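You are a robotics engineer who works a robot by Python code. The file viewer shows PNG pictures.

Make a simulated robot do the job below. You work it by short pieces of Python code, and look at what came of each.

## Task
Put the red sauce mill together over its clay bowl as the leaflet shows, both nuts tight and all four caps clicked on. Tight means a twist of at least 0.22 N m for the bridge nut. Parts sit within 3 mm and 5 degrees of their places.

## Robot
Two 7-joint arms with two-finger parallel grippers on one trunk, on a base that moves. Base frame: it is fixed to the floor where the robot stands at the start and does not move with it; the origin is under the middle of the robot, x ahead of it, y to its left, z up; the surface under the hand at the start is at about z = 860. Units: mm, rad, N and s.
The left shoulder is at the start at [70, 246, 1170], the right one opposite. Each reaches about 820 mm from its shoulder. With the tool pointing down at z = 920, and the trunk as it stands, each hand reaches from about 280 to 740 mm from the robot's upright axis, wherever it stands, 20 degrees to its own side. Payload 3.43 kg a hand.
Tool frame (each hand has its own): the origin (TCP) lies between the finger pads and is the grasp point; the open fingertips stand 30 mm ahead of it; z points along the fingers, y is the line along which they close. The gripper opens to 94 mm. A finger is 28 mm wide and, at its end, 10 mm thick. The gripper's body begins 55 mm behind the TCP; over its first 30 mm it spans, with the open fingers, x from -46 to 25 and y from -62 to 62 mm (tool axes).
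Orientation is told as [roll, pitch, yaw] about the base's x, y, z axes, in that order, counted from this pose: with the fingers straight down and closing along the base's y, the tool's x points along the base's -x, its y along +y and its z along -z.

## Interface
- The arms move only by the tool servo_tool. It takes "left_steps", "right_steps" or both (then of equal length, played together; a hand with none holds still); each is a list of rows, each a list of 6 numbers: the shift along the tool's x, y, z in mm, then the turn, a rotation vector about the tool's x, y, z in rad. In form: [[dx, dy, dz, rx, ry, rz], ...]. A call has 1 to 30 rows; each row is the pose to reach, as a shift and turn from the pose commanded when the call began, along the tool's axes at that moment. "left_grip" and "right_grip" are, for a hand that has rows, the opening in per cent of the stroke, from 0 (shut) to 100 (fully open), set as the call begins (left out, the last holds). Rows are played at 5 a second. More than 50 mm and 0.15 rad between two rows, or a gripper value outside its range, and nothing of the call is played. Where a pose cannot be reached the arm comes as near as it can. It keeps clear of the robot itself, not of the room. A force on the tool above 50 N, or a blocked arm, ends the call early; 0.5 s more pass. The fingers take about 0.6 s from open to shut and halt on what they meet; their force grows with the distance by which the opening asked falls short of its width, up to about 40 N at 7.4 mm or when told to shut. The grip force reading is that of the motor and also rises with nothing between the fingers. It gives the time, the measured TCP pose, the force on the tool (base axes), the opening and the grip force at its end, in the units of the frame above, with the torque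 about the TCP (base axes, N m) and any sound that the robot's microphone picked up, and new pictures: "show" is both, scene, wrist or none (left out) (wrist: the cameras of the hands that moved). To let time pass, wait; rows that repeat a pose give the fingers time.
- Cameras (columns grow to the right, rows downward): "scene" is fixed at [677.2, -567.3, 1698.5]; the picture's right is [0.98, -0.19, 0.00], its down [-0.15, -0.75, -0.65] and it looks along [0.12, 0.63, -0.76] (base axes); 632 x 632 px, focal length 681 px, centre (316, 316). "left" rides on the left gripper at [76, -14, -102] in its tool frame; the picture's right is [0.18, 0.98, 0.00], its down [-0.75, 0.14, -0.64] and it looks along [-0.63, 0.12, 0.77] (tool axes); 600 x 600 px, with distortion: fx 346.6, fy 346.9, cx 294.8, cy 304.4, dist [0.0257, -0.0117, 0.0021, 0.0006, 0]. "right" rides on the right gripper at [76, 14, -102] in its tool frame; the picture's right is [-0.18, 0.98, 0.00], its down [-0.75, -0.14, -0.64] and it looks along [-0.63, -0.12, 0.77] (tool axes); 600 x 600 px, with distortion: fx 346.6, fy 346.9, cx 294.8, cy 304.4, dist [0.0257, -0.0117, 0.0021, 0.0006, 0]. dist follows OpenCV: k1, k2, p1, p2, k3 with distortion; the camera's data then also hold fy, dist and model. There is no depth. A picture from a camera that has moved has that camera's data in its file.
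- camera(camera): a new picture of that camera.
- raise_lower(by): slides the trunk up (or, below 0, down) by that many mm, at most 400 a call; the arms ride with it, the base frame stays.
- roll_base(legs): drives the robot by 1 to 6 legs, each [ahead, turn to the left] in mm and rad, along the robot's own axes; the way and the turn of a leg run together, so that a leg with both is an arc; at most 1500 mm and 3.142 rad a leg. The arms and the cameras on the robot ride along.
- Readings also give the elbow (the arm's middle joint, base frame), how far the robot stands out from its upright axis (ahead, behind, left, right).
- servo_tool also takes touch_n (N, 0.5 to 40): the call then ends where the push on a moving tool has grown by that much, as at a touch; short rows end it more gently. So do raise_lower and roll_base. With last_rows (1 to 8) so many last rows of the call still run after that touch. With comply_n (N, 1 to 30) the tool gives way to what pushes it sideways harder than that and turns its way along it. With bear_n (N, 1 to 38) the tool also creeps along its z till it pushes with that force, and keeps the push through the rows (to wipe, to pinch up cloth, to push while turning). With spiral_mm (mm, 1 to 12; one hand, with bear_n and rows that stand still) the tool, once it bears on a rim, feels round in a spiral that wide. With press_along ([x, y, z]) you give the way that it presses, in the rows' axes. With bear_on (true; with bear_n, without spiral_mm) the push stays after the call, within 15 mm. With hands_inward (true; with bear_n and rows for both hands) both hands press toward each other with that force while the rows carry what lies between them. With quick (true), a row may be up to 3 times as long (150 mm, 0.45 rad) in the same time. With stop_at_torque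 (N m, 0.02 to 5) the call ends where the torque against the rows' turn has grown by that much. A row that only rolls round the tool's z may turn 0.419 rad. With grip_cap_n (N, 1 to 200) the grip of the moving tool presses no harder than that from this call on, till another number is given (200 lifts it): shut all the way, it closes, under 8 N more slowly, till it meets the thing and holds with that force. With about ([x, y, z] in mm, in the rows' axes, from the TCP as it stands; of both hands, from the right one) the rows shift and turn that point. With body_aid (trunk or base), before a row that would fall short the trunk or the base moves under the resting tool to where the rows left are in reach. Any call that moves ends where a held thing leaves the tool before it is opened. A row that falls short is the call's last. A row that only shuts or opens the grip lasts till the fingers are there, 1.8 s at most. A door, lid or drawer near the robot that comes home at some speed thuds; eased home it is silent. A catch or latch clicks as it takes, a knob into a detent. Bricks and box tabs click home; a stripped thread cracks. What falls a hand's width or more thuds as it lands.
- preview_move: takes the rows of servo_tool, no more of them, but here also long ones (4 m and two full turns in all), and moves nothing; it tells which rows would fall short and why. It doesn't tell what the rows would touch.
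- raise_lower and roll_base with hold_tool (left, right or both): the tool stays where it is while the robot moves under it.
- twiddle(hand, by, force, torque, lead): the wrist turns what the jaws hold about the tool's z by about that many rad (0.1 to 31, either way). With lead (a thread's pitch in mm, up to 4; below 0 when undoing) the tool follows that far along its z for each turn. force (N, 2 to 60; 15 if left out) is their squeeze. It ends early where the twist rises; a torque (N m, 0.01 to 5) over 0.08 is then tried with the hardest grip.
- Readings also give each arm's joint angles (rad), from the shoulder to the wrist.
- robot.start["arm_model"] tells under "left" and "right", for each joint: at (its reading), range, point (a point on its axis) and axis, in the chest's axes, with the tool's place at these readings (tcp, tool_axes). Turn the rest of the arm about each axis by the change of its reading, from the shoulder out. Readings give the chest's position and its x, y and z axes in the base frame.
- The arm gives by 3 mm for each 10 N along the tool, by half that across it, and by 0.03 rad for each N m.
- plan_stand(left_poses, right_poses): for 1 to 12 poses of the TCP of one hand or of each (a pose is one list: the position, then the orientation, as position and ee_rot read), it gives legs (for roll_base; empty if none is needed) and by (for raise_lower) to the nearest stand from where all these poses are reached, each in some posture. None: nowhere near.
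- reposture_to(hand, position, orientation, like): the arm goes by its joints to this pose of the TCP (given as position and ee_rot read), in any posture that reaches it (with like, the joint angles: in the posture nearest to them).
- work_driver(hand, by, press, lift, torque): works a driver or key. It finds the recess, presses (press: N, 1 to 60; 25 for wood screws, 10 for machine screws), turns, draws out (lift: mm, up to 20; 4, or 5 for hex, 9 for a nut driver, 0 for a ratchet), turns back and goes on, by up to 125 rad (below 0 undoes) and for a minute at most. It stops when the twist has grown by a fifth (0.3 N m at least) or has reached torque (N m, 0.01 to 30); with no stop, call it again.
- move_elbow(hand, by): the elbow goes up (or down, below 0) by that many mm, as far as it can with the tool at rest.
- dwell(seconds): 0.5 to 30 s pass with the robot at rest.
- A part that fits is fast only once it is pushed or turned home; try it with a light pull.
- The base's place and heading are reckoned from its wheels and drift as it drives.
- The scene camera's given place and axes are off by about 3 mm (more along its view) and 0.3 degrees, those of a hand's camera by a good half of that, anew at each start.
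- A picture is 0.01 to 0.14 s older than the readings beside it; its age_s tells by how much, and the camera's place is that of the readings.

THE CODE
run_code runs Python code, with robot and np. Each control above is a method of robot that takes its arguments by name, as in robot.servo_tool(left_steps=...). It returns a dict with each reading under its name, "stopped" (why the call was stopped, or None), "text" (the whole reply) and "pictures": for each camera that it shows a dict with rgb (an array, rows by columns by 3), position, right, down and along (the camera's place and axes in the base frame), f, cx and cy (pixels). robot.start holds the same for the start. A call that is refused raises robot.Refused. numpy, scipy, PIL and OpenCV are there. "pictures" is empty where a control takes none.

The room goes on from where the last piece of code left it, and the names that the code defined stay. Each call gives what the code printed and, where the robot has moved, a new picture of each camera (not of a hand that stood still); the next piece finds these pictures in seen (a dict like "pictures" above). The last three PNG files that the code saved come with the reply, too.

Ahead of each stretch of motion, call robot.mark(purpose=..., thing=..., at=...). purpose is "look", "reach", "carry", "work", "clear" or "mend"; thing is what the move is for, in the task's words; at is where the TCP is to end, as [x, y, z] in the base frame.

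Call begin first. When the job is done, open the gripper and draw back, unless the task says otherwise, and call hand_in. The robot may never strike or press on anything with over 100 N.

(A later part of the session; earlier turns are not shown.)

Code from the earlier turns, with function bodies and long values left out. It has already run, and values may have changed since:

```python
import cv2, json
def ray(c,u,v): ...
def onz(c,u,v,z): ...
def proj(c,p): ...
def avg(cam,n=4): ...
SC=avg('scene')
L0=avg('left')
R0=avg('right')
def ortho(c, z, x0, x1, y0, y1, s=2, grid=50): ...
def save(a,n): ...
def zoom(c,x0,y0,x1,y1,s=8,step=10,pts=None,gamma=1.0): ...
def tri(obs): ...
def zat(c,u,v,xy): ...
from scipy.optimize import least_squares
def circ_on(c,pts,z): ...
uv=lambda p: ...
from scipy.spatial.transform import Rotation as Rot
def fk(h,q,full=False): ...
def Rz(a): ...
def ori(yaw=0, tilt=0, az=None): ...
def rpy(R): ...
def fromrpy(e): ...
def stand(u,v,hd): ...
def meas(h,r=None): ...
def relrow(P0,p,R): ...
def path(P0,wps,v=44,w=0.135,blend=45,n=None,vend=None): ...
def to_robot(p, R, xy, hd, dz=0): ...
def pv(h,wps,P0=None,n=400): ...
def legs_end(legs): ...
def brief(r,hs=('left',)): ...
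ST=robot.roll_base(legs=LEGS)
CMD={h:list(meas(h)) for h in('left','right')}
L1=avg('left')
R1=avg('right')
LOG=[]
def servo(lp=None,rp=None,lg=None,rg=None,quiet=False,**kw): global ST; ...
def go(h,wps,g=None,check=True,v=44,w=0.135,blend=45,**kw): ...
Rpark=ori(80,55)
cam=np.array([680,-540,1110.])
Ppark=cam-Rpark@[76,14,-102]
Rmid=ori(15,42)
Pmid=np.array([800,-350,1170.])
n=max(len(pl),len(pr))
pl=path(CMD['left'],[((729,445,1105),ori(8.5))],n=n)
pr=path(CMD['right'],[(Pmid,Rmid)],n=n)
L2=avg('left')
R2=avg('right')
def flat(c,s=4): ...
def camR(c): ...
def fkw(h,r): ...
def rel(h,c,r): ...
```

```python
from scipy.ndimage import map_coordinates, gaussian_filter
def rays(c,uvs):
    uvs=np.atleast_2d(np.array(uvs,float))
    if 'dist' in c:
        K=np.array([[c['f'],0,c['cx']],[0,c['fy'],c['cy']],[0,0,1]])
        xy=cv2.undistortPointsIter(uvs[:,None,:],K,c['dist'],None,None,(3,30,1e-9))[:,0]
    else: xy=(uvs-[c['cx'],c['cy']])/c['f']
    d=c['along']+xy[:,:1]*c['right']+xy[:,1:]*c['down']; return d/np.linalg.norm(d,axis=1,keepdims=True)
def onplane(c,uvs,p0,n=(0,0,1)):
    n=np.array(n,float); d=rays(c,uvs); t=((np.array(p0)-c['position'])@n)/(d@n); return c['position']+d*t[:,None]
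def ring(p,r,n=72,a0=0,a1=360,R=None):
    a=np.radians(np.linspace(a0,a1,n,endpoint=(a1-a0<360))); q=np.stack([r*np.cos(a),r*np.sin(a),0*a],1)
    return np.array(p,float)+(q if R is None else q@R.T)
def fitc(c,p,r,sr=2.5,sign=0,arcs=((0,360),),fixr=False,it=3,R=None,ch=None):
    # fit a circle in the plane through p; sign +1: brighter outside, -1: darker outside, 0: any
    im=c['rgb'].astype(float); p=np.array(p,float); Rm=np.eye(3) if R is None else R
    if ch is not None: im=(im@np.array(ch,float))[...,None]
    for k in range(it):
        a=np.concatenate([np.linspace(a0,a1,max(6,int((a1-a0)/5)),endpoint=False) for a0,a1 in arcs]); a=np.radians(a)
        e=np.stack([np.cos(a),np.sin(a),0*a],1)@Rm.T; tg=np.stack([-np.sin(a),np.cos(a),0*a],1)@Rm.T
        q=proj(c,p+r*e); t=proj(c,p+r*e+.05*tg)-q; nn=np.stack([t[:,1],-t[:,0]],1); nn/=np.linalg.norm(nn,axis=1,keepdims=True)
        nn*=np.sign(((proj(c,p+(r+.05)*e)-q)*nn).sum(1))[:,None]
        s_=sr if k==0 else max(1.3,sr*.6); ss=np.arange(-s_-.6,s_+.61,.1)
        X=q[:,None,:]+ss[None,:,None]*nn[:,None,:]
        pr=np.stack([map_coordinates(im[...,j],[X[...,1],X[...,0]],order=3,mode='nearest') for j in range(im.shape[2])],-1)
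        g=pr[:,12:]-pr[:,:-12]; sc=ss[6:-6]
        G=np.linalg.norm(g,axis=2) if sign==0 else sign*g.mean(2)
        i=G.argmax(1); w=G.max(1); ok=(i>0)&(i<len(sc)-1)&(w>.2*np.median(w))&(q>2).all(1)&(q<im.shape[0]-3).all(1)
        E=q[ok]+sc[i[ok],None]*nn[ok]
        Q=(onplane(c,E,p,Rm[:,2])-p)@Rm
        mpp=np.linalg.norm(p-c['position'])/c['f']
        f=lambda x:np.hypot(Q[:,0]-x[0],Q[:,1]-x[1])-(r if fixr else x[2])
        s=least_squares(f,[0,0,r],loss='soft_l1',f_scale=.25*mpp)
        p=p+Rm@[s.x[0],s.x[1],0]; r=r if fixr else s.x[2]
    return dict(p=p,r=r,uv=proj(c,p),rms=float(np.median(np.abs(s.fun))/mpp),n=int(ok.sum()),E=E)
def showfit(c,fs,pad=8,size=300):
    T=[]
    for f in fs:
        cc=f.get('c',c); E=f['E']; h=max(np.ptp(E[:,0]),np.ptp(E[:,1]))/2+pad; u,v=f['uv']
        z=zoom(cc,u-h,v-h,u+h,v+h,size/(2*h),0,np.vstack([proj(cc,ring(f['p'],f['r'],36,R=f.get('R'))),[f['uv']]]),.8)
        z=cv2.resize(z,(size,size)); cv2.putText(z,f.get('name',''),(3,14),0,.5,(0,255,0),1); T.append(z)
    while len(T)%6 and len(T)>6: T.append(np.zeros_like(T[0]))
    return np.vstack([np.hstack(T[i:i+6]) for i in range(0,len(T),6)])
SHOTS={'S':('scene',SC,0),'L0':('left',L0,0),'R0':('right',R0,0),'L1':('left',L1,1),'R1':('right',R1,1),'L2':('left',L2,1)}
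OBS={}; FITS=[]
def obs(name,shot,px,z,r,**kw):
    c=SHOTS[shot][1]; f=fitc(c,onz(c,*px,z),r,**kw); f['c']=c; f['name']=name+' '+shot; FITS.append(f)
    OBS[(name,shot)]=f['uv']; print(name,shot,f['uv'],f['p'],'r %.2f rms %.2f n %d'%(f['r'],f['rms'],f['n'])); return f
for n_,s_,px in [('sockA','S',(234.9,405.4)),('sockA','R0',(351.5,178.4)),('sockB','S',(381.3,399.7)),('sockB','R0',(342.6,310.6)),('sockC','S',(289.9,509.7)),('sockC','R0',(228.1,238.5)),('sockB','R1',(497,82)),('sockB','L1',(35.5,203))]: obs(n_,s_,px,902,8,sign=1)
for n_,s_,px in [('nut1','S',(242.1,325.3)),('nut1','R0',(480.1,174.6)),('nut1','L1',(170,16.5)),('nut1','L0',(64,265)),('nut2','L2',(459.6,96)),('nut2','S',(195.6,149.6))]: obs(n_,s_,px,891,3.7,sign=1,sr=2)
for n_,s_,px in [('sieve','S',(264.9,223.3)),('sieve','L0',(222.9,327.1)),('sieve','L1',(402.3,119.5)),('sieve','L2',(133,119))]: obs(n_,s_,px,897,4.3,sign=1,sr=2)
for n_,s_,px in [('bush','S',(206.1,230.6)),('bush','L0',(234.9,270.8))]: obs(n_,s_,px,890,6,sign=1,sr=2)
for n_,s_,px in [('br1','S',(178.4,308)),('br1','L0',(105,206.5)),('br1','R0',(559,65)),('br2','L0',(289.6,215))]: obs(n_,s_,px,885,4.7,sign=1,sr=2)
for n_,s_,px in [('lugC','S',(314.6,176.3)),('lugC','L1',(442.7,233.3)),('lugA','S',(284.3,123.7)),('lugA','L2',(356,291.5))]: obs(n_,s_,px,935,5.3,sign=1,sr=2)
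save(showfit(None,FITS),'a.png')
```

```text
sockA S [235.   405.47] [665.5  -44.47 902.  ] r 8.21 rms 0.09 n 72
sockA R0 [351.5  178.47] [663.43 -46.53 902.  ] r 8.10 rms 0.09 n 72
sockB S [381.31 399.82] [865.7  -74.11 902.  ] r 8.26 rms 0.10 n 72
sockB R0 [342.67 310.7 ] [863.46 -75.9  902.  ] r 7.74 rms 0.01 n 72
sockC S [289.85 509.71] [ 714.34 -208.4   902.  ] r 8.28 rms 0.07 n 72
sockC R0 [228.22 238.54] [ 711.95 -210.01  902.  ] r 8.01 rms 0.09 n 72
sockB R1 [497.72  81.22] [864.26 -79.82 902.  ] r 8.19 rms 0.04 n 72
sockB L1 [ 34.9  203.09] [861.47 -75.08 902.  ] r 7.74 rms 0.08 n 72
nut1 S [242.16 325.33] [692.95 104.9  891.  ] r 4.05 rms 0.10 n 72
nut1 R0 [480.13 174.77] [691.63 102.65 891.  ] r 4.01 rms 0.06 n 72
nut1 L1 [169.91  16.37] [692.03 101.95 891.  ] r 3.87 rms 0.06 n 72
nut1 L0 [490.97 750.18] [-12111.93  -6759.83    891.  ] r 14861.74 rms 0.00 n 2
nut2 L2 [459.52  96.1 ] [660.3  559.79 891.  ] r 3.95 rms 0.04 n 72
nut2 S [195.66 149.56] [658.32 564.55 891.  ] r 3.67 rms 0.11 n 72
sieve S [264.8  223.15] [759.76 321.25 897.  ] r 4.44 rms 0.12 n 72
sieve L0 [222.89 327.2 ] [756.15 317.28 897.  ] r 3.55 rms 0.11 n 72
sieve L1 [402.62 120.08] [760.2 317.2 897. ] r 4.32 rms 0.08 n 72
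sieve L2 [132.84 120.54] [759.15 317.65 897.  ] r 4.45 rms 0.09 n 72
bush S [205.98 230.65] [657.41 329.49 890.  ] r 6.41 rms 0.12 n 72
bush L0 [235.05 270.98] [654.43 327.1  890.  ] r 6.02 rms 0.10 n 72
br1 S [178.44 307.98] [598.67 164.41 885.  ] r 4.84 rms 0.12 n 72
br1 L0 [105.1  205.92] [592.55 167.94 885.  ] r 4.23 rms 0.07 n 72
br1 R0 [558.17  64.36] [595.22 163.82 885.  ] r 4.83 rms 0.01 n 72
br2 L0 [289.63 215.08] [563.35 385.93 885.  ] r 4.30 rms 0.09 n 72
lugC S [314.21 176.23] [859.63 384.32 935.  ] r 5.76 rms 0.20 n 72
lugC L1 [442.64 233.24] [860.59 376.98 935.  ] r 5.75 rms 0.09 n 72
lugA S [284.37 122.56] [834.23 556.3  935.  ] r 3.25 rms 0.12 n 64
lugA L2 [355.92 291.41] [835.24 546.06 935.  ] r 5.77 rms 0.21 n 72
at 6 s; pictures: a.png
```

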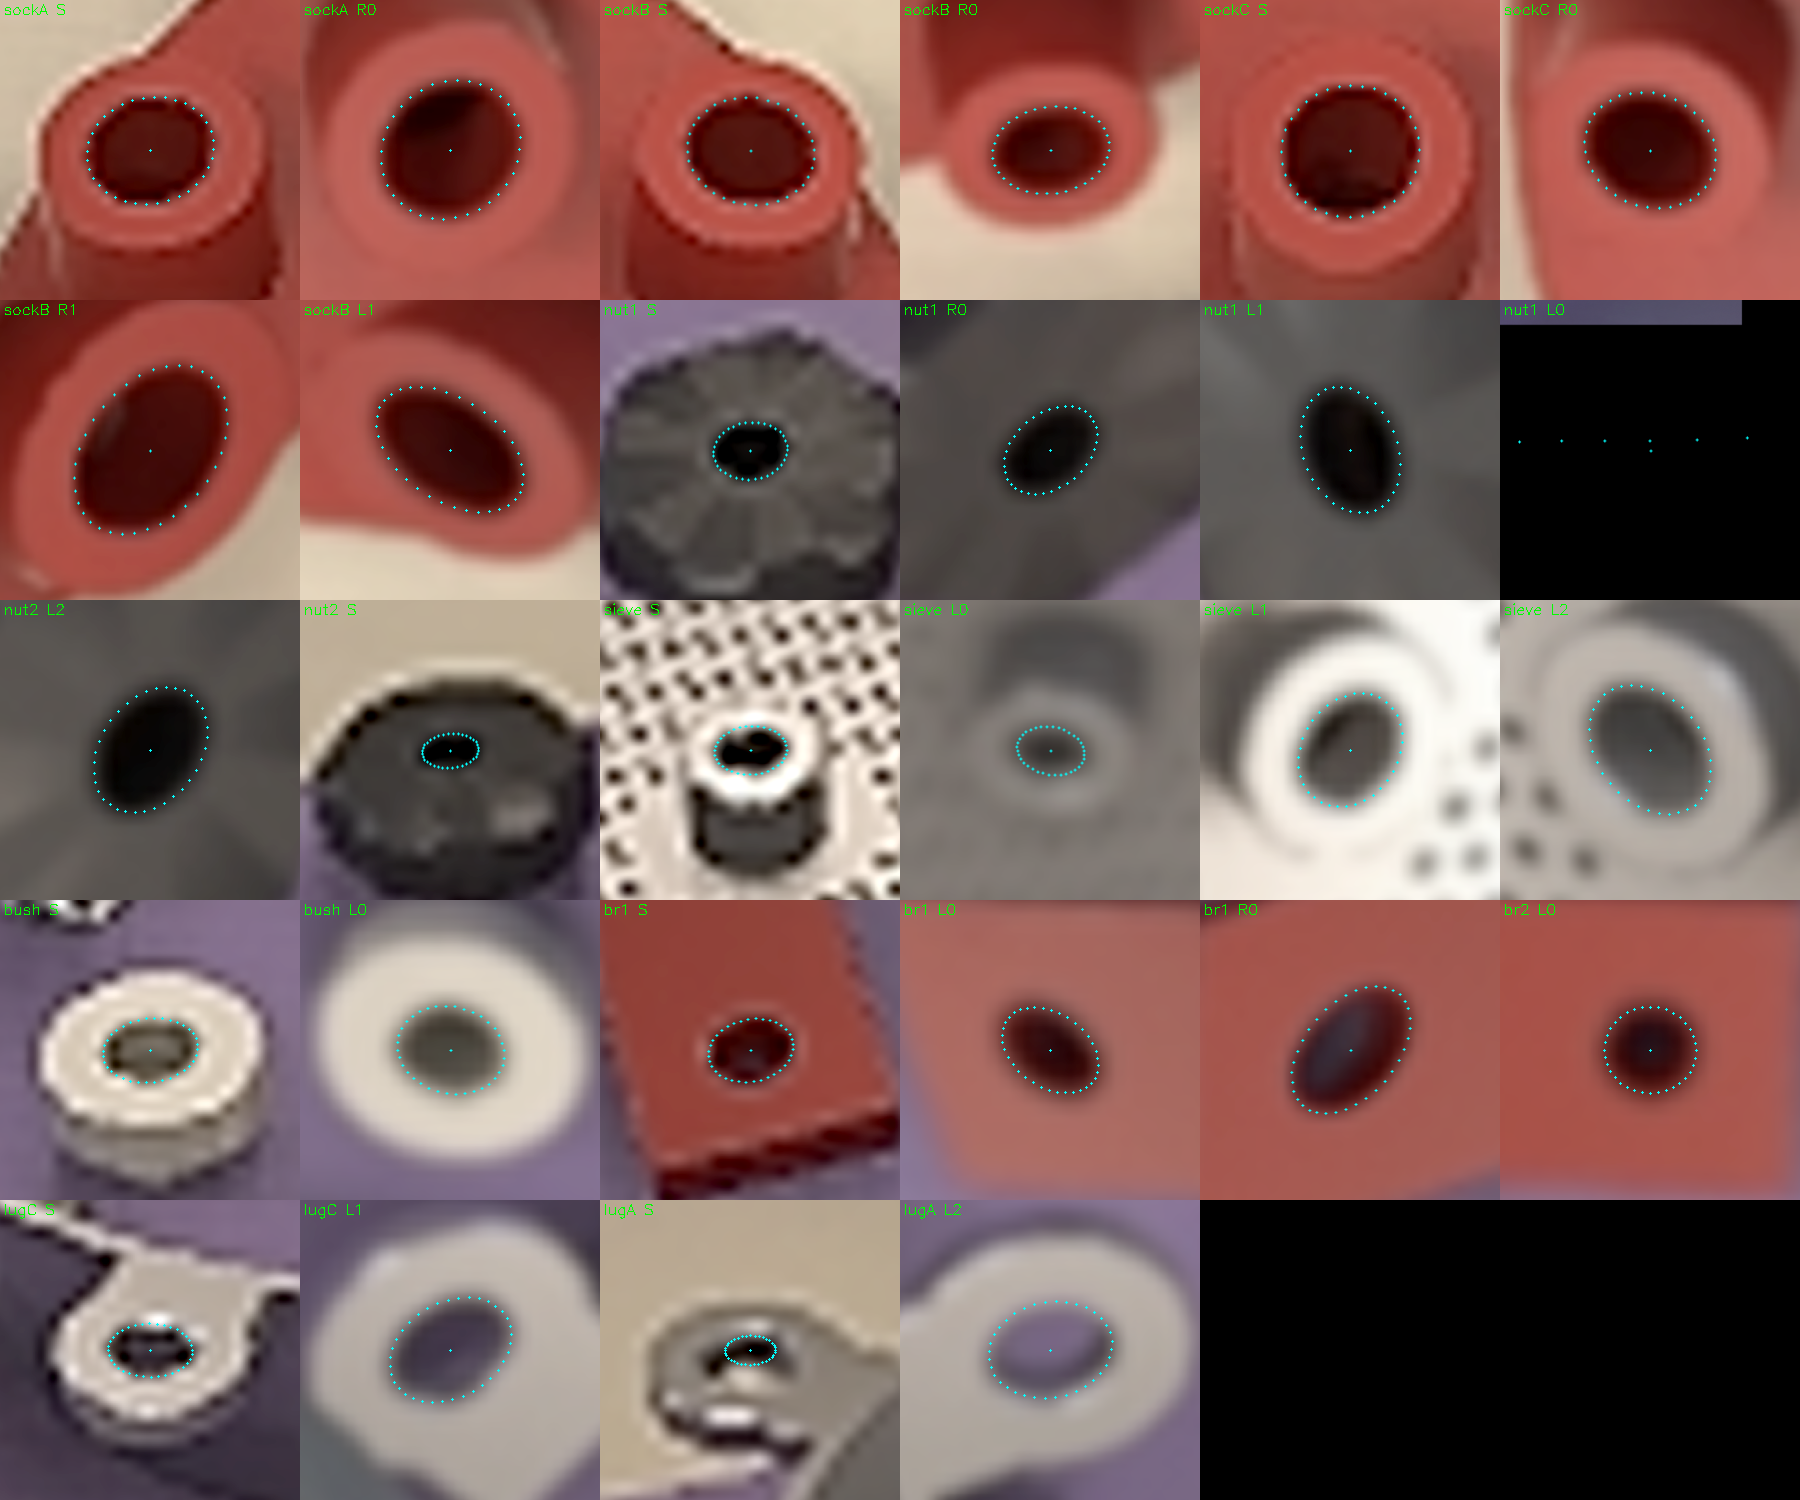

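```python
del OBS[('nut1','L0')]; OBS[('lugA','S')]=np.array([284.4,123.5])
FITS=[]
for n_,s_,px in [('post1','L2',(291.2,213.7)),('post2','L2',(389.6,230.3)),('post3','L2',(482.5,245.7))]: obs(n_,s_,px,1039,2.6,sign=-1,sr=1.5)
OBS[('post1','S')]=np.array([231.6,113.9]);OBS[('post2','S')]=np.array([223.4,97.1]);OBS[('post3','S')]=np.array([215.5,81.3])
for n_,s_,px in [('cap2','L2',(398,17.5)),('cap2','L0',(354.9,274.1)),('cap1','L0',(319,273.2))]: obs(n_,s_,px,889,6.8,sign=-1,sr=1.5)
OBS[('cap2','S')]=np.array([185.3,175.0]);OBS[('cap1','S')]=np.array([191.3,191.0]);OBS[('cap3','S')]=np.array([405.5,197.7]);OBS[('cap3','L1')]=np.array([373.8,312.2])
OBS[('rotor','S')]=np.array([290.4,236.5]);OBS[('rotor','R0')]=np.array([576.3,280.3]);OBS[('rotor','L1')]=np.array([242.2,171.2])
OBS[('rhub','S')]=np.array([292.1,275.6]);OBS[('rhub','R0')]=np.array([534.3,240]);OBS[('rhub','L1')]=np.array([252.3,140.6])
obs('knob','L2',(350.8,204.3),935,8.3,sign=-1,sr=2); OBS[('knob','S')]=np.array([247,145])
PTS={}; CAL={}
def adj(c,t,w):
    # t, w in the camera's own axes
    R=camR(c); c2=dict(c); c2['position']=c['position']+R@t; R2=R@Rot.from_rotvec(w).as_matrix()
    c2['right'],c2['down'],c2['along']=R2.T; return c2
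def shift(c,d):
    M=Rz(d[2]); o=np.array([260,-100,0.]); c2=dict(c); c2['position']=M@(c['position']-o)+o+[d[0],d[1],0]
    for k in('right','down','along'): c2[k]=M@c[k]
    return c2
FING=[]
def toolcam(h,c0=None):
    c=dict(c0 or (L0 if h=='left' else R0)); R=MOUNT[h][1]; c['position']=MOUNT[h][0]; c['right'],c['down'],c['along']=R.T; return c
MOUNT={'left':(np.array([76,-14.4,-102.5]),Rot.from_euler('xyz',[-39.93,0.06,79.39],degrees=True).as_matrix()),'right':(np.array([76.5,14.2,-102.3]),Rot.from_euler('xyz',[-39.88,0.08,100.6],degrees=True).as_matrix())}
def BA(verbose=True,sp=0.35,sw=0.0005):
    names=sorted({k[0] for k in OBS if sum(1 for j in OBS if j[0]==k[0])>1}); shots=[s for s in SHOTS if s!='S']
    p0=[PTS[n] if n in PTS else tri([(SHOTS[s][1],*OBS[(m,s)]) for m,s in OBS if m==n])[0] for n in names]
    def unpack(x):
        cal={'scene':x[0:6],'left':x[6:12],'right':x[12:18],'drift':x[18:21]}; ps=x[21:21+6*len(shots)].reshape(-1,6); P=x[21+6*len(shots):].reshape(-1,3); C={}
        for s,(h,c,e) in SHOTS.items():
            d=cal[h]+(ps[shots.index(s)] if s!='S' else 0); c2=adj(c,d[:3],d[3:]*1e-3)
            C[s]=shift(c2,cal['drift']*[1,1,1e-3]) if e==0 else c2
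        return cal,ps,P,C
    by={s:[(names.index(n),OBS[(n,s_)]) for n,s_ in OBS if s_==s and n in names] for s in SHOTS}
    def f(x):
        cal,ps,P,C=unpack(x); r=[]
        for s,l in by.items():
            if l: r.append(((np.atleast_2d(proj(C[s],P[[i for i,_ in l]]))-np.array([u for _,u in l]))/0.25).ravel())
        r+= [cal['scene']/[2,2,3,3.5,3.5,3.5],cal['left']/[1.2,1.2,1.8,2.2,2.2,2.2],cal['right']/[1.2,1.2,1.8,2.2,2.2,2.2],cal['drift']/[4,4,8],(ps/([sp]*3+[sw*1e3]*3)).ravel()]
        for fn in FING: r.append(fn(cal,dict(zip(names,P))))
        return np.concatenate(r)
    x0=np.r_[np.zeros(21+6*len(shots)),np.ravel(p0)]
    s=least_squares(f,x0,loss='soft_l1',f_scale=2,x_scale='jac'); cal,ps,P,C=unpack(s.x)
    cov=np.linalg.inv(s.jac.T@s.jac); sd=np.sqrt(np.diag(cov))
    CAL.update(cal); PTS.update(dict(zip(names,P))); CAMS.update(C)
    print('cost',round(s.cost,1),'n',len(OBS)); 
    for i,k in enumerate(cal): print(k,cal[k],'sd',sd[6*i:6*i+len(cal[k])])
    if verbose:
        for i,n in enumerate(names): print(n,P[i],'sd',sd[21+6*len(shots)+3*i:][:3],{s_:tuple(map(float,np.round(proj(C[s_],P[i])-OBS[(m,s_)],1))) for m,s_ in OBS if m==n})
CAMS={}
BA()
tc=toolcam('left')
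Q=[(x,y,z) for x in(14,-14) for y in(47,-47) for z in (30,0)]
save(zoom(L2,130,170,480,360,4.5,10,proj(tc,Q),gamma=.7),'a.png'); print(np.c_[Q,proj(tc,Q)])
save(showfit(None,FITS),'b.png')
```

```text
post1 L2 [291.39 213.76] [ 730.16  444.08 1039.  ] r 2.59 rms 0.08 n 63
post2 L2 [389.63 230.38] [ 722.32  497.47 1039.  ] r 2.63 rms 0.08 n 67
post3 L2 [482.41 245.57] [ 714.29  550.69 1039.  ] r 2.63 rms 0.20 n 72
cap2 L2 [397.67  17.81] [633.52 489.96 889.  ] r 7.18 rms 0.05 n 72
cap2 L0 [355.5  274.34] [630.5  489.29 889.  ] r 6.47 rms 0.18 n 60
cap1 L0 [319.24 273.24] [637.8  440.18 889.  ] r 6.43 rms 0.23 n 63
knob L2 [350.56 204.06] [753.32 502.64 935.  ] r 8.26 rms 0.08 n 72
cost 17.7 n 48
scene [ 1.35  0.92 -1.33 -1.59 -3.46  6.28] sd [1.7  1.69 2.01 1.67 1.8  1.91]
left [-0.4  -0.07 -1.72 -2.25  2.28 -3.07] sd [1.02 0.97 1.38 1.74 1.92 1.52]
right [ 0.55 -0.6   0.16  2.11 -1.17  2.55] sd [1.03 1.02 1.3  2.05 1.97 1.79]
drift [ 1.11 -0.37 -2.34] sd [0.86 1.07 1.79]
br1 [597.33 164.99 881.7 ] sd [1.13 1.11 1.58] {'S': (0.0, 0.1), 'L0': (-0.0, -0.0), 'R0': (0.1, 0.0)}
bush [657.36 326.48 890.21] sd [1.21 1.18 1.68] {'S': (0.0, -0.0), 'L0': (-0.0, -0.0)}
cap1 [640.76 440.09 888.93] sd [1.27 1.3  1.81] {'L0': (0.0, 0.0), 'S': (-0.0, 0.0)}
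cap2 [633.09 489.36 889.11] sd [1.21 1.29 1.8 ] {'L2': (-0.1, 0.1), 'L0': (0.0, -0.1), 'S': (-0.2, -0.1)}
cap3 [1021.26  342.82  886.33] sd [1.77 1.51 2.16] {'S': (-0.3, 0.7), 'L1': (0.1, 0.6)}
knob [756.06 505.03 927.37] sd [1.34 1.35 1.84] {'L2': (0.0, -0.0), 'S': (0.0, -0.0)}
lugA [834.76 546.21 936.15] sd [1.5  1.48 1.84] {'S': (0.1, -0.1), 'L2': (-0.0, -0.0)}
lugC [859.73 377.17 936.48] sd [1.4  1.42 1.85] {'S': (0.1, -0.1), 'L1': (-0.0, -0.1)}
nut1 [692.2  101.06 891.54] sd [1.17 1.01 1.61] {'S': (0.3, -0.0), 'R0': (0.1, -0.0), 'L1': (-0.0, -0.1)}
nut2 [659.58 558.69 893.13] sd [1.27 1.53 2.09] {'L2': (0.0, -0.0), 'S': (0.1, -0.0)}
post1 [ 730.97  444.04 1037.25] sd [1.23 1.16 1.56] {'L2': (0.0, -0.0), 'S': (0.0, -0.0)}
post2 [ 722.98  498.58 1036.78] sd [1.27 1.31 1.69] {'L2': (-0.0, 0.0), 'S': (-0.0, 0.0)}
post3 [ 714.81  553.41 1036.11] sd [1.32 1.62 1.88] {'L2': (0.0, -0.0), 'S': (0.0, -0.0)}
rhub [782.   170.26 911.53] sd [1.22 1.06 1.58] {'S': (-0.2, -0.0), 'R0': (-0.1, 0.1), 'L1': (0.1, 0.0)}
rotor [782.46 169.97 996.67] sd [1.17 1.   1.42] {'S': (-0.1, -0.1), 'R0': (-0.0, -0.1), 'L1': (-0.0, 0.1)}
sieve [759.72 317.03 897.36] sd [1.24 1.13 1.6 ] {'S': (0.1, -0.1), 'L0': (0.2, 0.1), 'L1': (-0.2, -0.1), 'L2': (0.0, 0.0)}
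sockA [663.59 -47.49 901.91] sd [1.21 1.05 1.65] {'S': (-0.0, 0.0), 'R0': (0.0, 0.0)}
sockB [864.11 -77.94 900.14] sd [1.36 1.09 1.58] {'S': (0.2, 0.0), 'R0': (-0.1, -0.1), 'R1': (0.1, -0.0), 'L1': (-0.0, -0.0)}
sockC [ 711.7  -211.25  900.58] sd [1.33 1.17 1.63] {'S': (-0.0, 0.0), 'R0': (0.0, 0.0)}
[[ 14.    47.    30.   409.45 234.73]
 [ 14.    47.     0.   430.74 275.48]
 [ 14.   -47.    30.   184.08 195.49]
 [ 14.   -47.     0.   161.77 232.29]
 [-14.    47.    30.   386.29 286.47]
 [-14.    47.     0.   401.25 330.53]
 [-14.   -47.    30.   185.24 255.49]
 [-14.   -47.     0.   166.04 297.82]]
at 6 s; pictures: a.png, b.png
```

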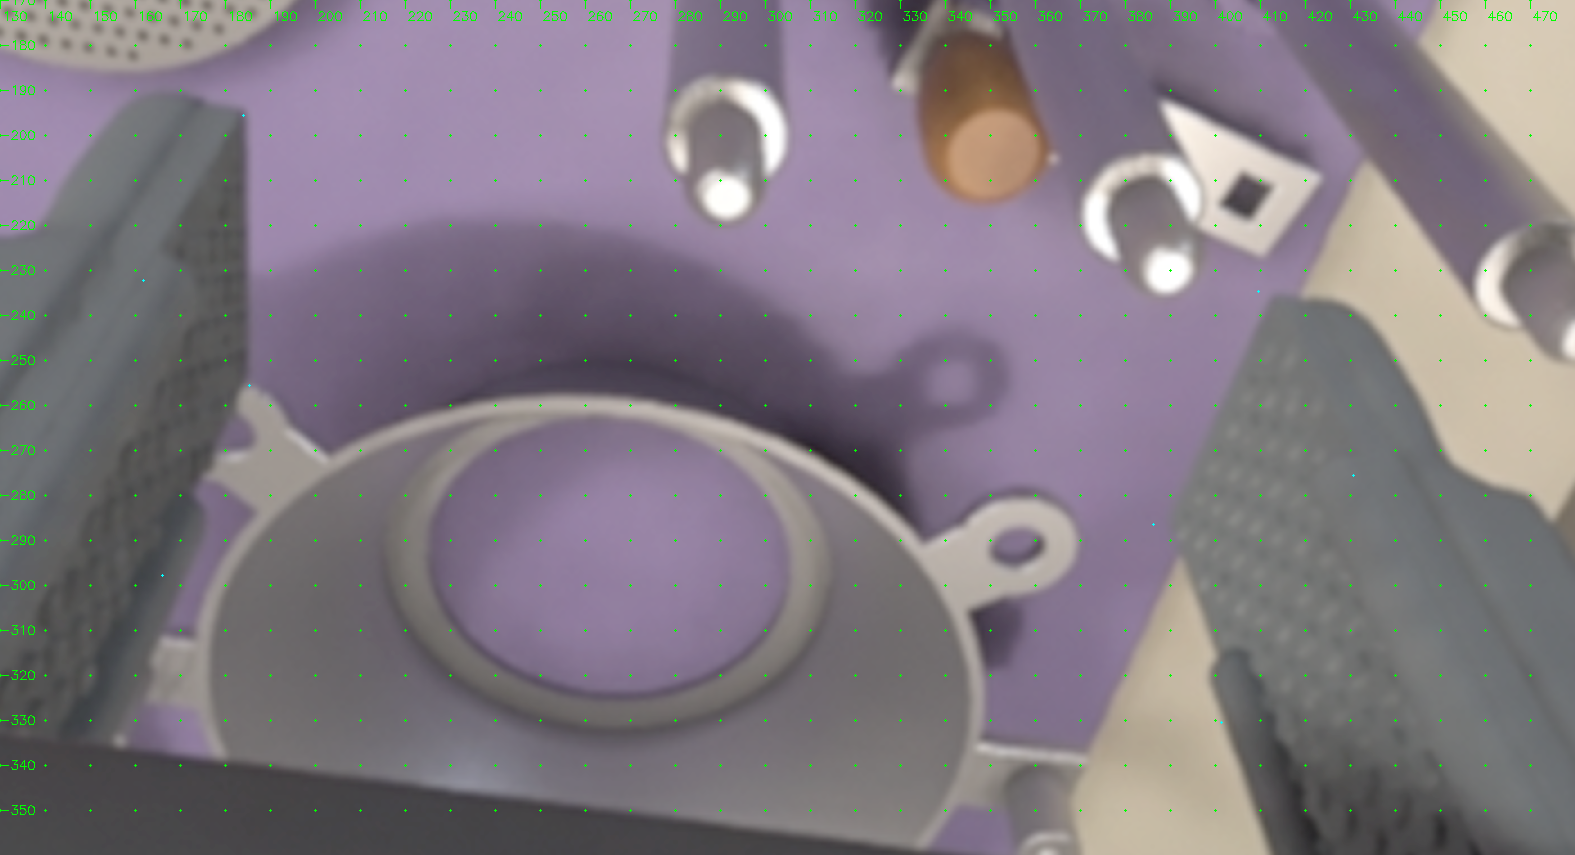

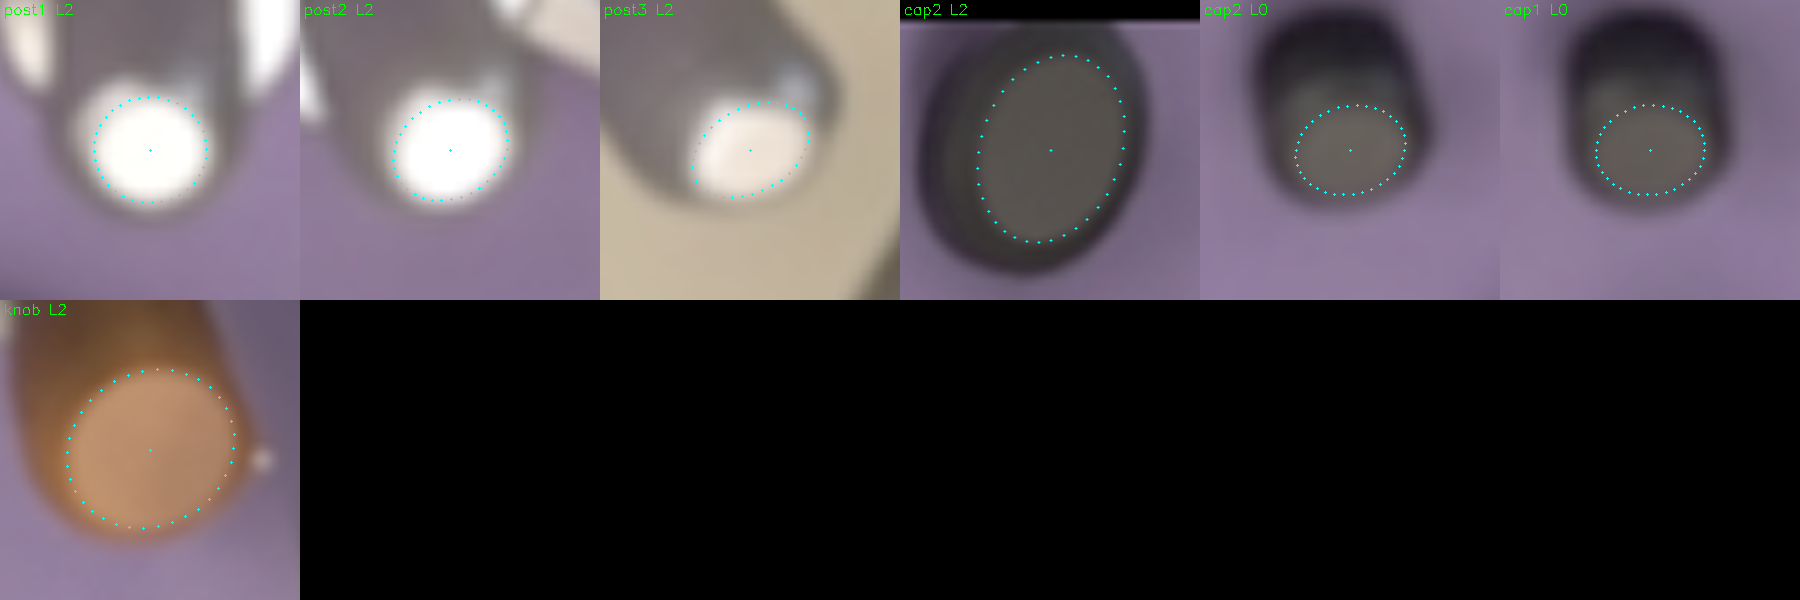

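```python
save(np.vstack([np.hstack([zoom(L2,160,180,210,300,8,5,gamma=.6),zoom(L2,380,210,430,330,8,5,gamma=.6),zoom(R0,160,210,210,330,8,5,gamma=.7),zoom(R0,395,180,445,300,8,5,gamma=.7)]),
np.hstack([zoom(L1,160,180,210,300,8,5,gamma=.6),zoom(L1,380,210,430,330,8,5,gamma=.6),zoom(R2,160,210,210,330,8,5,gamma=.7),zoom(R2,395,180,445,300,8,5,gamma=.7)])]),'a.png')
print(np.c_[Q,proj(toolcam('right'),Q)])
```

```text
[[ 14.    47.    30.   405.36 196.98]
 [ 14.    47.     0.   427.83 233.95]
 [ 14.   -47.    30.   180.24 236.41]
 [ 14.   -47.     0.   159.18 277.34]
 [-14.    47.    30.   404.2  256.75]
 [-14.    47.     0.   423.56 299.21]
 [-14.   -47.    30.   203.32 287.92]
 [-14.   -47.     0.   188.55 332.13]]
at 6 s; pictures: a.png
```

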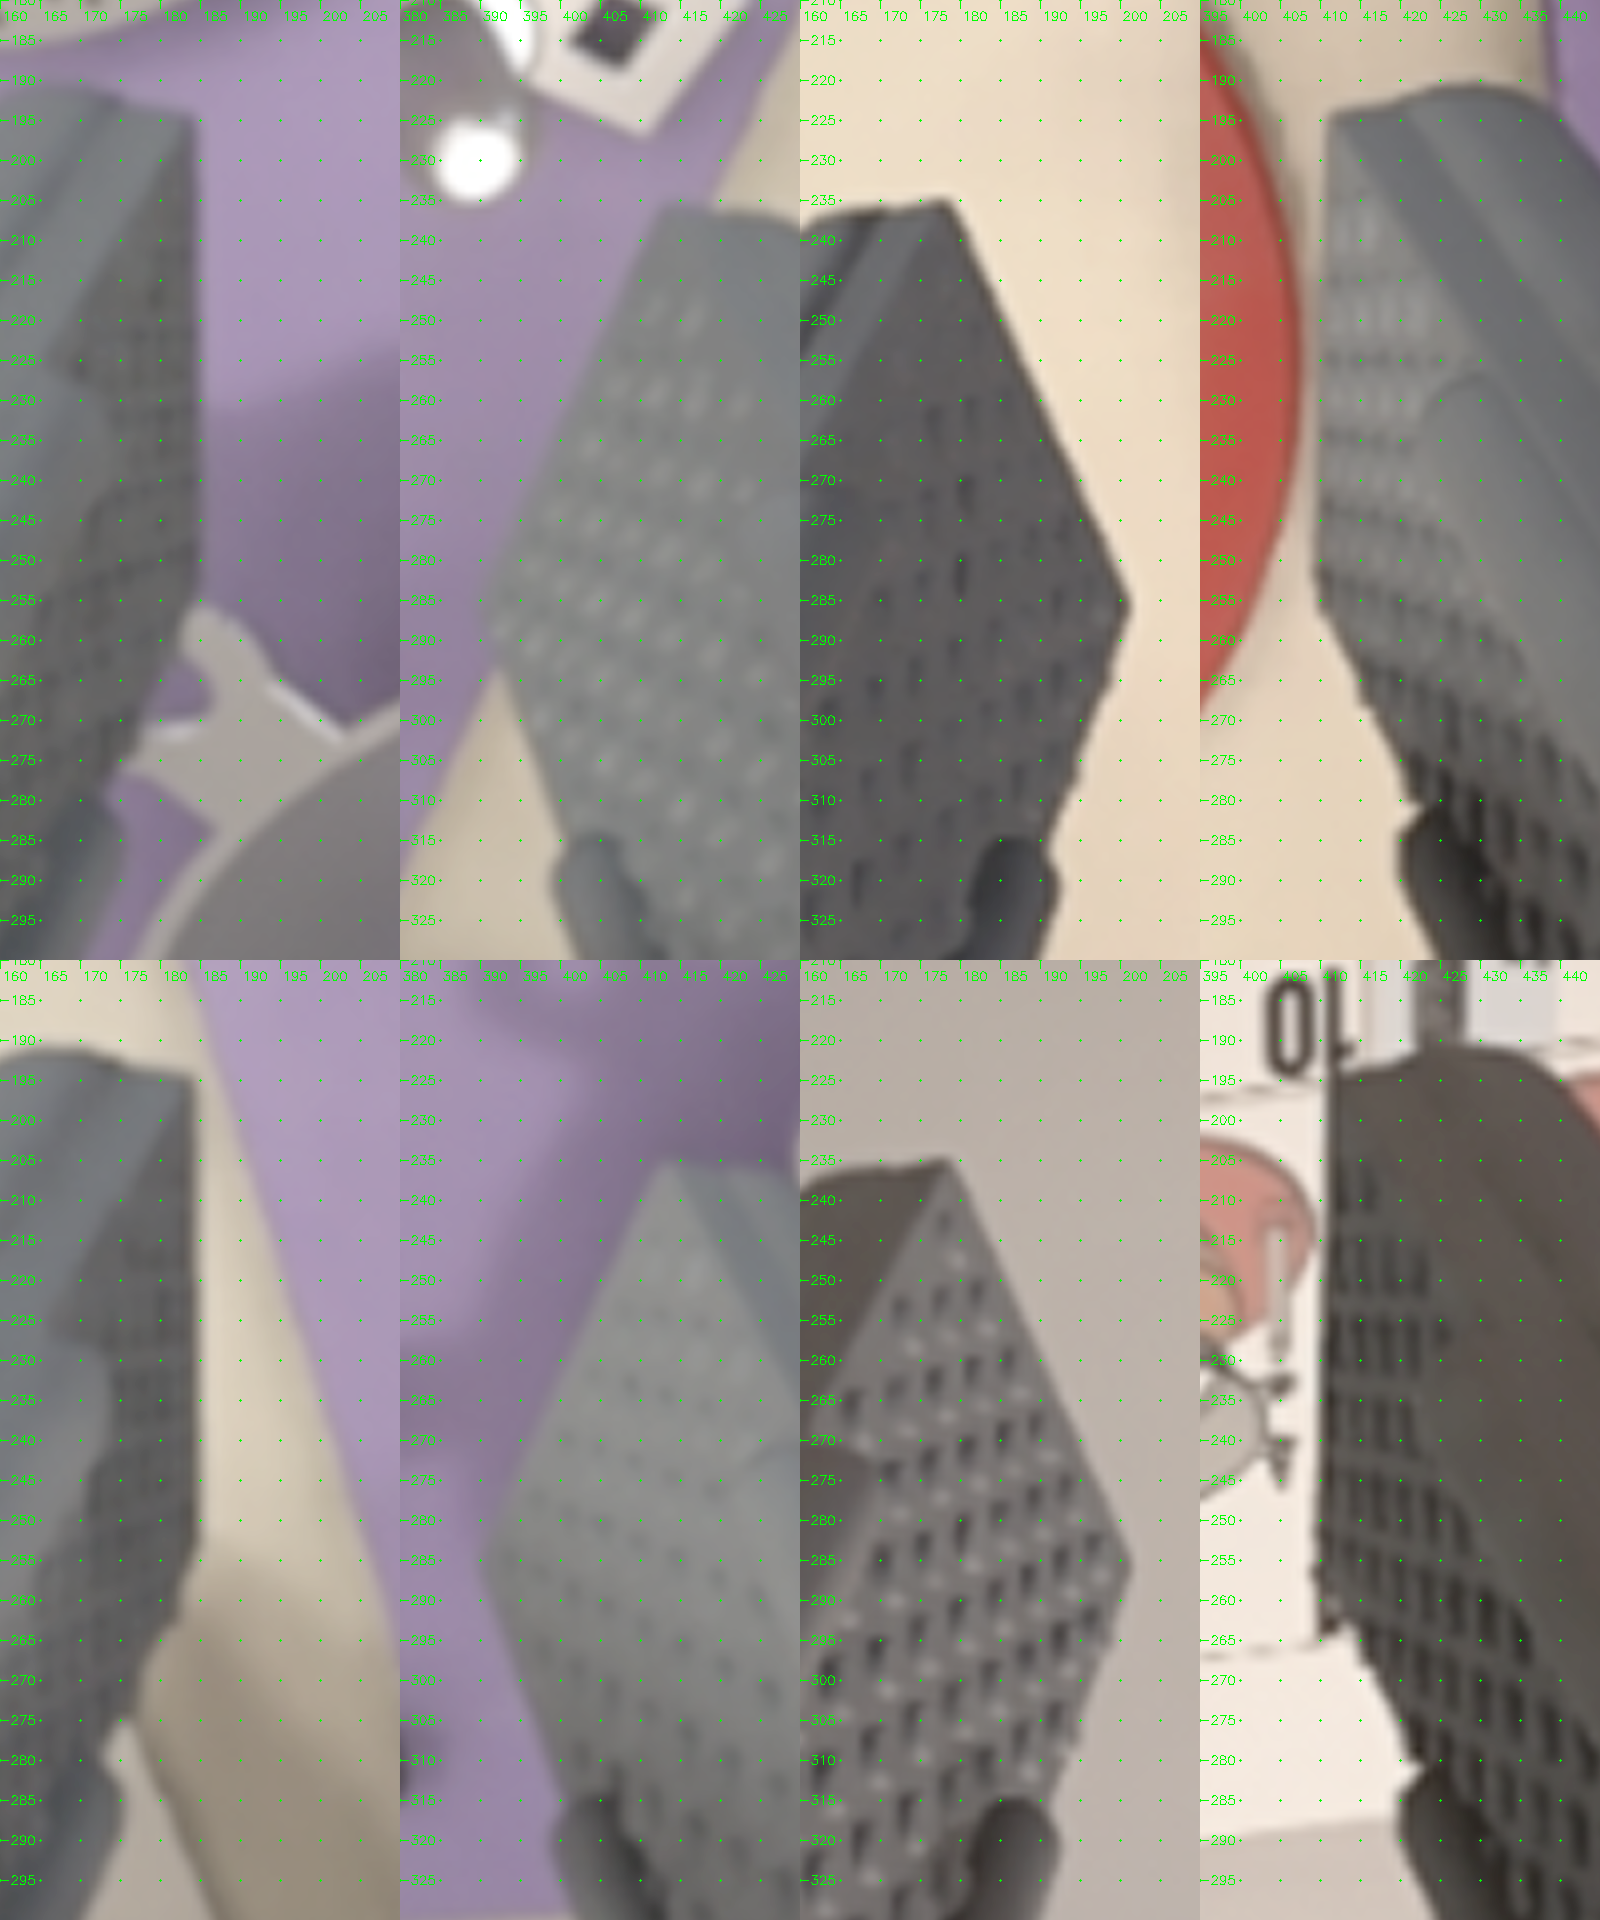

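```python
FC={'left':[((1,-1),(184.4,194.4)),((-1,-1),(185.3,254.3)),((1,1),(412.6,235.2)),((-1,1),(389.8,286))],
    'right':[((1,-1),(178.7,234.7)),((-1,-1),(201.7,285.8)),((1,1),(411.0,193.9)),((-1,1),(409.2,254.3))]}
def fres(cal,g):
    r=[]
    for h in FC:
        c=adj(toolcam(h),cal[h][:3],cal[h][3:]*1e-3)
        r.append((proj(c,[(a*g[0],b*g[1],g[2]) for (a,b),_ in FC[h]])-np.array([u for _,u in FC[h]])).ravel()/0.5)
    return np.r_[np.concatenate(r),(g-[14,47.5,30])/[.5,.8,.7]]
GF=np.array([14,47.5,30.])
def fing(cal,P):
    global GF
    g=np.array([14,47.5,30.]); r0=fres(cal,g); J=np.stack([fres(cal,g+e*.1)-r0 for e in np.eye(3)],1)/.1
    d=np.linalg.lstsq(J,-r0,rcond=None)[0]; GF=g+d; return r0+J@d
SAME=[['sockA','sockB','sockC'],['post1','post2','post3'],['cap1','cap2'],['lugA','lugC'],['nut1','nut2']]
def same(cal,P):
    r=[]
    for l in SAME:
        z=np.array([P[n][2] for n in l if n in P]); r+=list((z-z.mean())/.15)
    return np.array(r)
FING[:]=[fing,same]
BA(); print(GF)
def cal(h,c): return adj(c,CAL[h][:3],CAL[h][3:]*1e-3)
def toolpose(h,c):
    R=camR(c)@MOUNT[h][1].T; u,_,vt=np.linalg.svd(R); R=u@vt; return c['position']-R@MOUNT[h][0],R
print(toolpose('left',L2)[0],np.degrees(rpy(toolpose('left',L2)[1])),meas('left')[0])
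# post diameter and lean
c=CAMS['L2']
for n in('post1','post2','post3'):
    f=fitc(c,PTS[n]-[0,0,17],7,sr=2.5,arcs=((100,260),)); print(n,f['p'],f['r'],f['rms'])
for n,px in(('h1',(292.3,138)),('h2',(355,151)),('h3',(416,162.5))):
    f=fitc(c,onz(c,*px,897),8,sr=2,sign=1,arcs=((100,260),)); print(n,f['p'],f['r'],f['rms'])
```

```text
cost 26.7 n 48
scene [ 2.74  1.76 -3.26 -1.74 -2.67  4.23] sd [1.71 1.55 1.65 1.36 1.72 1.49]
left [-0.89 -0.12 -1.42 -3.36  1.02 -4.02] sd [0.29 0.45 1.14 1.6  1.52 1.17]
right [-0.46  0.9   0.91  1.35 -1.5   0.69] sd [0.31 0.47 1.12 1.78 1.73 1.11]
drift [ 0.11 -0.08 -3.  ] sd [0.73 0.93 1.6 ]
br1 [597.96 163.62 880.85] sd [0.72 0.64 1.35] {'S': (-0.1, 0.0), 'L0': (0.0, 0.0), 'R0': (-0.0, 0.0)}
bush [658.17 325.48 889.23] sd [0.82 0.62 1.4 ] {'S': (0.0, -0.0), 'L0': (-0.0, -0.0)}
cap1 [641.5  439.34 887.94] sd [0.84 0.69 1.43] {'L0': (-0.0, 0.0), 'S': (-0.0, -0.0)}
cap2 [633.8  488.74 887.96] sd [0.78 0.63 1.43] {'L2': (-0.1, 0.1), 'L0': (0.0, -0.1), 'S': (-0.2, -0.1)}
cap3 [1022.59  341.77  886.03] sd [1.39 0.96 2.  ] {'S': (-0.3, 0.7), 'L1': (0.1, 0.7)}
knob [756.94 504.44 926.54] sd [0.89 0.7  1.51] {'L2': (0.0, -0.0), 'S': (0.0, -0.0)}
lugA [835.62 545.55 935.69] sd [1.03 0.81 1.45] {'S': (0.0, -0.1), 'L2': (-0.0, -0.0)}
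lugC [860.83 376.4  935.71] sd [0.96 0.75 1.46] {'S': (0.1, -0.0), 'L1': (0.0, -0.1)}
nut1 [693.01  99.63 891.03] sd [0.77 0.49 1.37] {'S': (0.2, -0.1), 'R0': (0.1, -0.0), 'L1': (-0.1, -0.1)}
nut2 [660.35 558.65 891.08] sd [0.82 0.82 1.39] {'L2': (0.1, -0.0), 'S': (0.2, 0.2)}
post1 [ 731.82  443.55 1036.2 ] sd [0.79 0.45 1.29] {'L2': (0.0, -0.0), 'S': (0.2, 0.1)}
post2 [ 723.61  498.08 1036.16] sd [0.79 0.59 1.3 ] {'L2': (-0.0, -0.0), 'S': (0.0, -0.1)}
post3 [ 715.19  552.42 1036.14] sd [0.8  0.77 1.3 ] {'L2': (-0.0, -0.0), 'S': (-0.1, -0.3)}
rhub [782.96 169.02 910.92] sd [0.82 0.48 1.38] {'S': (-0.3, 0.0), 'R0': (-0.1, 0.2), 'L1': (0.1, 0.0)}
rotor [783.33 168.86 996.2 ] sd [0.77 0.39 1.24] {'S': (-0.1, -0.1), 'R0': (-0.1, -0.1), 'L1': (-0.0, 0.1)}
sieve [760.66 316.02 896.64] sd [0.81 0.51 1.33] {'S': (0.0, -0.1), 'L0': (0.2, 0.0), 'L1': (-0.2, -0.1), 'L2': (-0.0, 0.0)}
sockA [664.75 -48.91 900.29] sd [0.8  0.61 1.37] {'S': (0.2, 0.2), 'R0': (0.1, -0.1)}
sockB [865.22 -79.68 900.2 ] sd [0.94 0.59 1.36] {'S': (0.1, -0.0), 'R0': (-0.1, 0.0), 'R1': (0.1, -0.1), 'L1': (-0.1, 0.0)}
sockC [ 712.79 -213.27  900.25] sd [0.91 0.75 1.37] {'S': (-0.0, 0.0), 'R0': (0.0, 0.0)}
[13.94 48.22 30.21]
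[ 726.81  444.86 1106.27] [-0.02 -0.05  8.11] [ 726.3  445.2 1105.4]
post1 [ 731.95  443.11 1019.2 ] 7.744066565178639 0.33028181646397503
post2 [ 723.77  497.91 1019.16] 7.602297059919935 0.10920208885344844
post3 [ 715.37  552.23 1019.14] 7.845029473064817 0.22967970601756194
h1 [731.49 442.43 897.  ] 9.17840532092415 0.06260545169149082
h2 [722.98 496.76 897.  ] 9.047423845084896 0.14166651012830533
h3 [714.04 551.   897.  ] 8.541635870027074 0.07896028392302415
at 6 s; pictures: none, as the robot has not moved
```

```python
PURE={h:[CMD[h][0].copy(),CMD[h][1].copy()] for h in CMD}
EST={'left':toolpose('left',L2),'right':toolpose('right',R2)}
for h in EST: CMD[h]=list(EST[h])
HIST=[]
def servo(lp=None,rp=None,lg=None,rg=None,quiet=False,sync=True,**kw):
    global ST
    a={}
    for h,p,g in(('left',lp,lg),('right',rp,rg)):
        if p is not None:
            a[h+'_steps']=[relrow(CMD[h],*x) for x in p]
            if g is not None: a[h+'_grip']=float(np.clip(g/94*100,0,100))
    r=robot.servo_tool(**a,show='wrist',**kw); ST=r
    hs=[h for h,p in(('left',lp),('right',rp)) if p is not None]
    for h,p in(('left',lp),('right',rp)):
        if p is None: continue
        l=np.array(a[h+'_steps'][-1]); PURE[h]=[PURE[h][0]+PURE[h][1]@l[:3],PURE[h][1]@Rot.from_rotvec(l[3:]).as_matrix()]
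        c=r['pictures'].get(h) or robot.camera(camera=h)['pictures'][h]; m=toolpose(h,c); EST[h]=m
        early=r['stopped'] is not None or any(k in kw for k in('bear_n','comply_n'))
        CMD[h]=list(m) if (sync or early) else [p[-1][0].copy(),p[-1][1].copy()]
        HIST.append((h,m,meas(h),[x.copy() for x in PURE[h]],early))
        dr=lambda A,B:np.degrees(Rot.from_matrix(A@B.T).as_rotvec())
        if not quiet: print(h,'rows',len(p),'at',m[0],'err',m[0]-p[-1][0],dr(m[1],p[-1][1]),'| vs pure',m[0]-PURE[h][0],dr(m[1],PURE[h][1]))
        if early: PURE[h]=[m[0].copy(),m[1].copy()]
    if not quiet: brief(r,hs)
    return r
tl=[((731.8,443.5,1005),ori(8.5))]
pr=path(CMD['right'],[(Ppark,Rpark)]); n=len(pr)
pl=path(CMD['left'],[((731.8,443.5,1075),ori(8.5),15)]+tl,n=n)
print(n,pv('left',pl),pv('right',pr))
robot.mark(purpose='reach',thing='post',at=[731.8,443.5,1005])
servo(lp=pl,rp=pr,lg=32)
```

```text
11 every row is in reach every row is in reach
left rows 11 at [ 732.57  444.1  1003.63] err [ 0.77  0.6  -1.37] [-0.03 -0.04  0.06] | vs pure [-1.32  0.41 -0.09] [-0.04 -0.09 -0.33]
right rows 11 at [ 716.14 -416.7  1113.92] err [0.27 0.51 0.17] [-0.09 -0.2   0.19] | vs pure [-2.38 -0.52  0.92] [-0.01 -0.27  0.23]
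t 8.7 stopped: None
left [ 731.9  443.8 1003.3] rpy [0.11 0.   8.59] F [-0.1, 0.1, 0.1] T [0.0, -0.01, -0.02] w 32.3 g 0.1 q [2.538, 0.353, -0.803, 1.59, 0.557, -1.061, -0.435] elb [542.8, 232.5, 1375.0]
right [ 716.3 -417.3 1112.6] rpy [ -0.29 -54.89  80.56] F [0.5, 0.2, 0.7] T [0.0, 0.01, 0.0] w 93.9 g 0.0 q [2.443, 1.171, 0.656, 1.714, 0.063, -1.375, -1.042] elb [358.1, -620.1, 1253.0]
  >> left joints allow a turn about the tool's z of: [3.142, -3.665] | right joints allow a turn about the tool's z of: [4.712, -2.094]
at 9 s; pictures: scene, right, left
```

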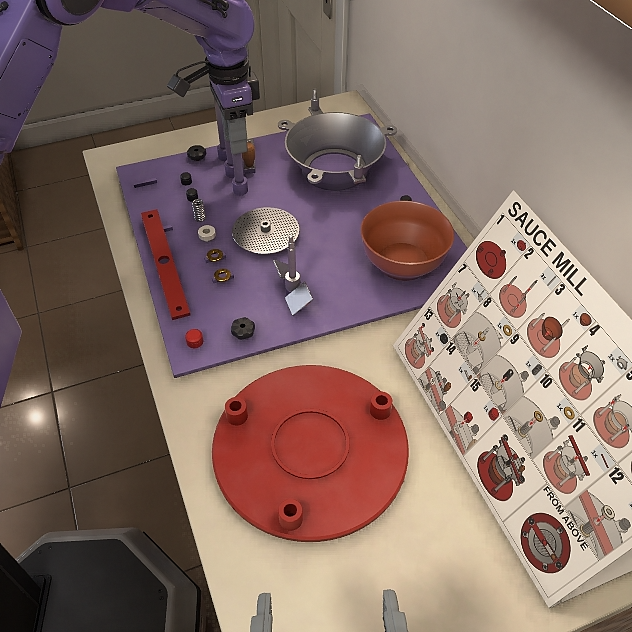

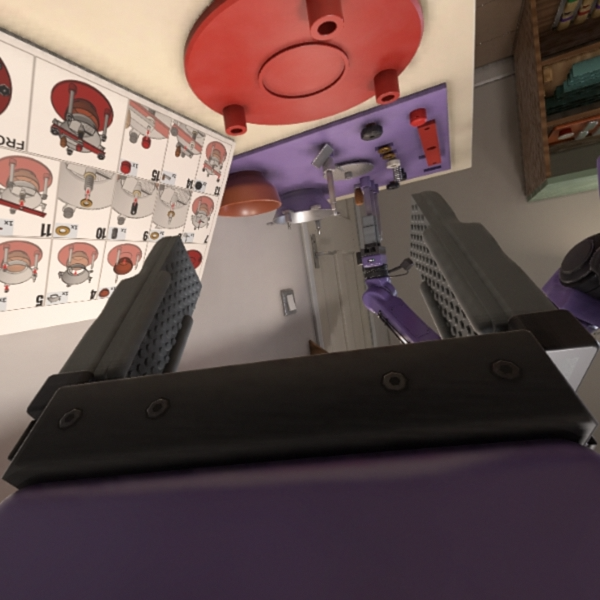

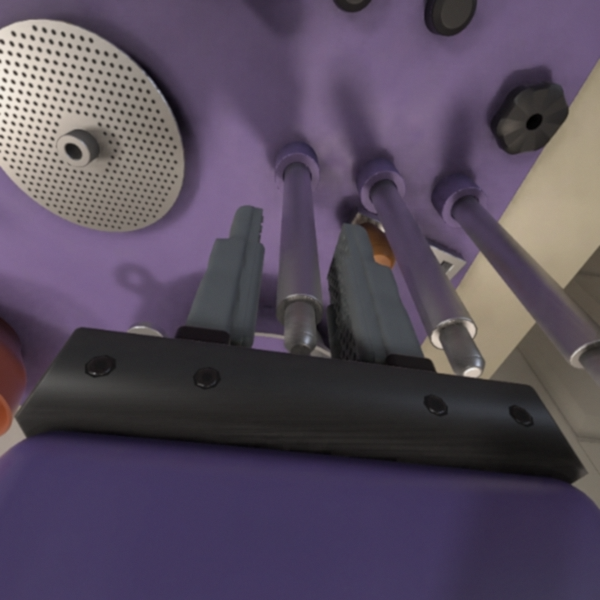

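```python
FEAT={'sockA':(8.1,1),'sockB':(8.1,1),'sockC':(8.1,1),'nut1':(3.9,1),'nut2':(3.9,1),'sieve':(4.4,1),'bush':(6.2,1),'br1':(4.7,1),'br2':(4.7,1),'lugA':(5.7,1),'lugC':(5.7,1),'post1':(2.6,-1),'post2':(2.6,-1),'post3':(2.6,-1),'cap1':(7.1,-1),'cap2':(7.1,-1),'cap3':(7.1,-1),'knob':(8.3,-1)}
def shot(name,h,names=(),sr=3):
    global FITS
    c=avg(h,3); SHOTS[name]=(h,c,1); cc=cal(h,c); CAMS[name]=cc
    for n in names:
        r,sg=FEAT[n]; f=fitc(cc,PTS[n],r,sr=sr,sign=sg); f['c']=cc; f['name']=n+' '+name; FITS.append(f)
        good=f['rms']<.3 and abs(f['r']-r)<.7 and f['n']>40
        if good: OBS[(n,name)]=f['uv']
        print(n,f['p'],'d',(f['p']-PTS[n])[:2],'r %.2f rms %.2f n %d'%(f['r'],f['rms'],f['n']),'' if good else 'BAD')
    return cc
FITS=[]
c=shot('L3','left',['sieve','nut2','post2']); shot('R3','right',['sockA','sockB','sockC'])
BA(False); c=CAMS['L3']
for n in('post1','post2','post3','sockA','sockB','sockC'): print(n,PTS[n])
f=fitc(c,PTS['post1']-[0,0,17],7.6,sr=3,arcs=((100,260),)); print(f['p'],f['r'],f['rms'],toolpose('left',SHOTS['L3'][1])[0])
p=PTS['post1']
save(zoom(c,230,130,380,370,5,10,proj(c,np.vstack([ring(p-[0,0,dz],7.5,24) for dz in(17,80,139)]+[ring(p,2.6,12)])),.8),'a.png')
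save(showfit(None,FITS),'b.png')
```

```text
sieve [759.88 317.35 896.64] d [-0.78  1.34] r 4.50 rms 0.10 n 72 
nut2 [659.91 559.01 891.08] d [-0.45  0.36] r 4.05 rms 0.06 n 72 
post2 [ 723.11  499.42 1036.16] d [-0.5   1.34] r 2.58 rms 0.23 n 72 
sockA [663.64 -49.92 900.29] d [-1.11 -1.02] r 7.62 rms 0.16 n 72 
sockB [862.57 -76.99 900.2 ] d [-2.65  2.69] r 10.47 rms 0.58 n 66 BAD
sockC [ 712.3  -214.58  900.25] d [-0.49 -1.31] r 8.12 rms 0.08 n 72 
cost 32.8 n 53
scene [ 2.89  2.07 -5.27 -1.62 -2.48  3.63] sd [1.59 1.54 1.52 1.37 1.62 1.41]
left [-1.21 -0.1  -1.61 -2.9   2.78 -3.37] sd [0.27 0.42 0.69 1.39 1.42 1.02]
right [-0.3   0.88  0.68  1.41 -2.47  0.38] sd [0.26 0.42 0.65 1.48 1.4  0.98]
drift [-0.42  0.02 -2.97] sd [0.57 0.77 1.33]
post1 [ 731.15  443.82 1036.82]
post2 [ 722.9   498.29 1036.84]
post3 [ 714.55  552.41 1036.79]
sockA [664.22 -48.87 899.49]
sockB [865.26 -79.63 899.37]
sockC [ 712.61 -213.7   899.41]
[ 730.26  443.66 1019.82] 7.1687173274101035 0.4274477361552946 [ 732.57  444.1  1003.63]
at 9 s; pictures: a.png, b.png
```

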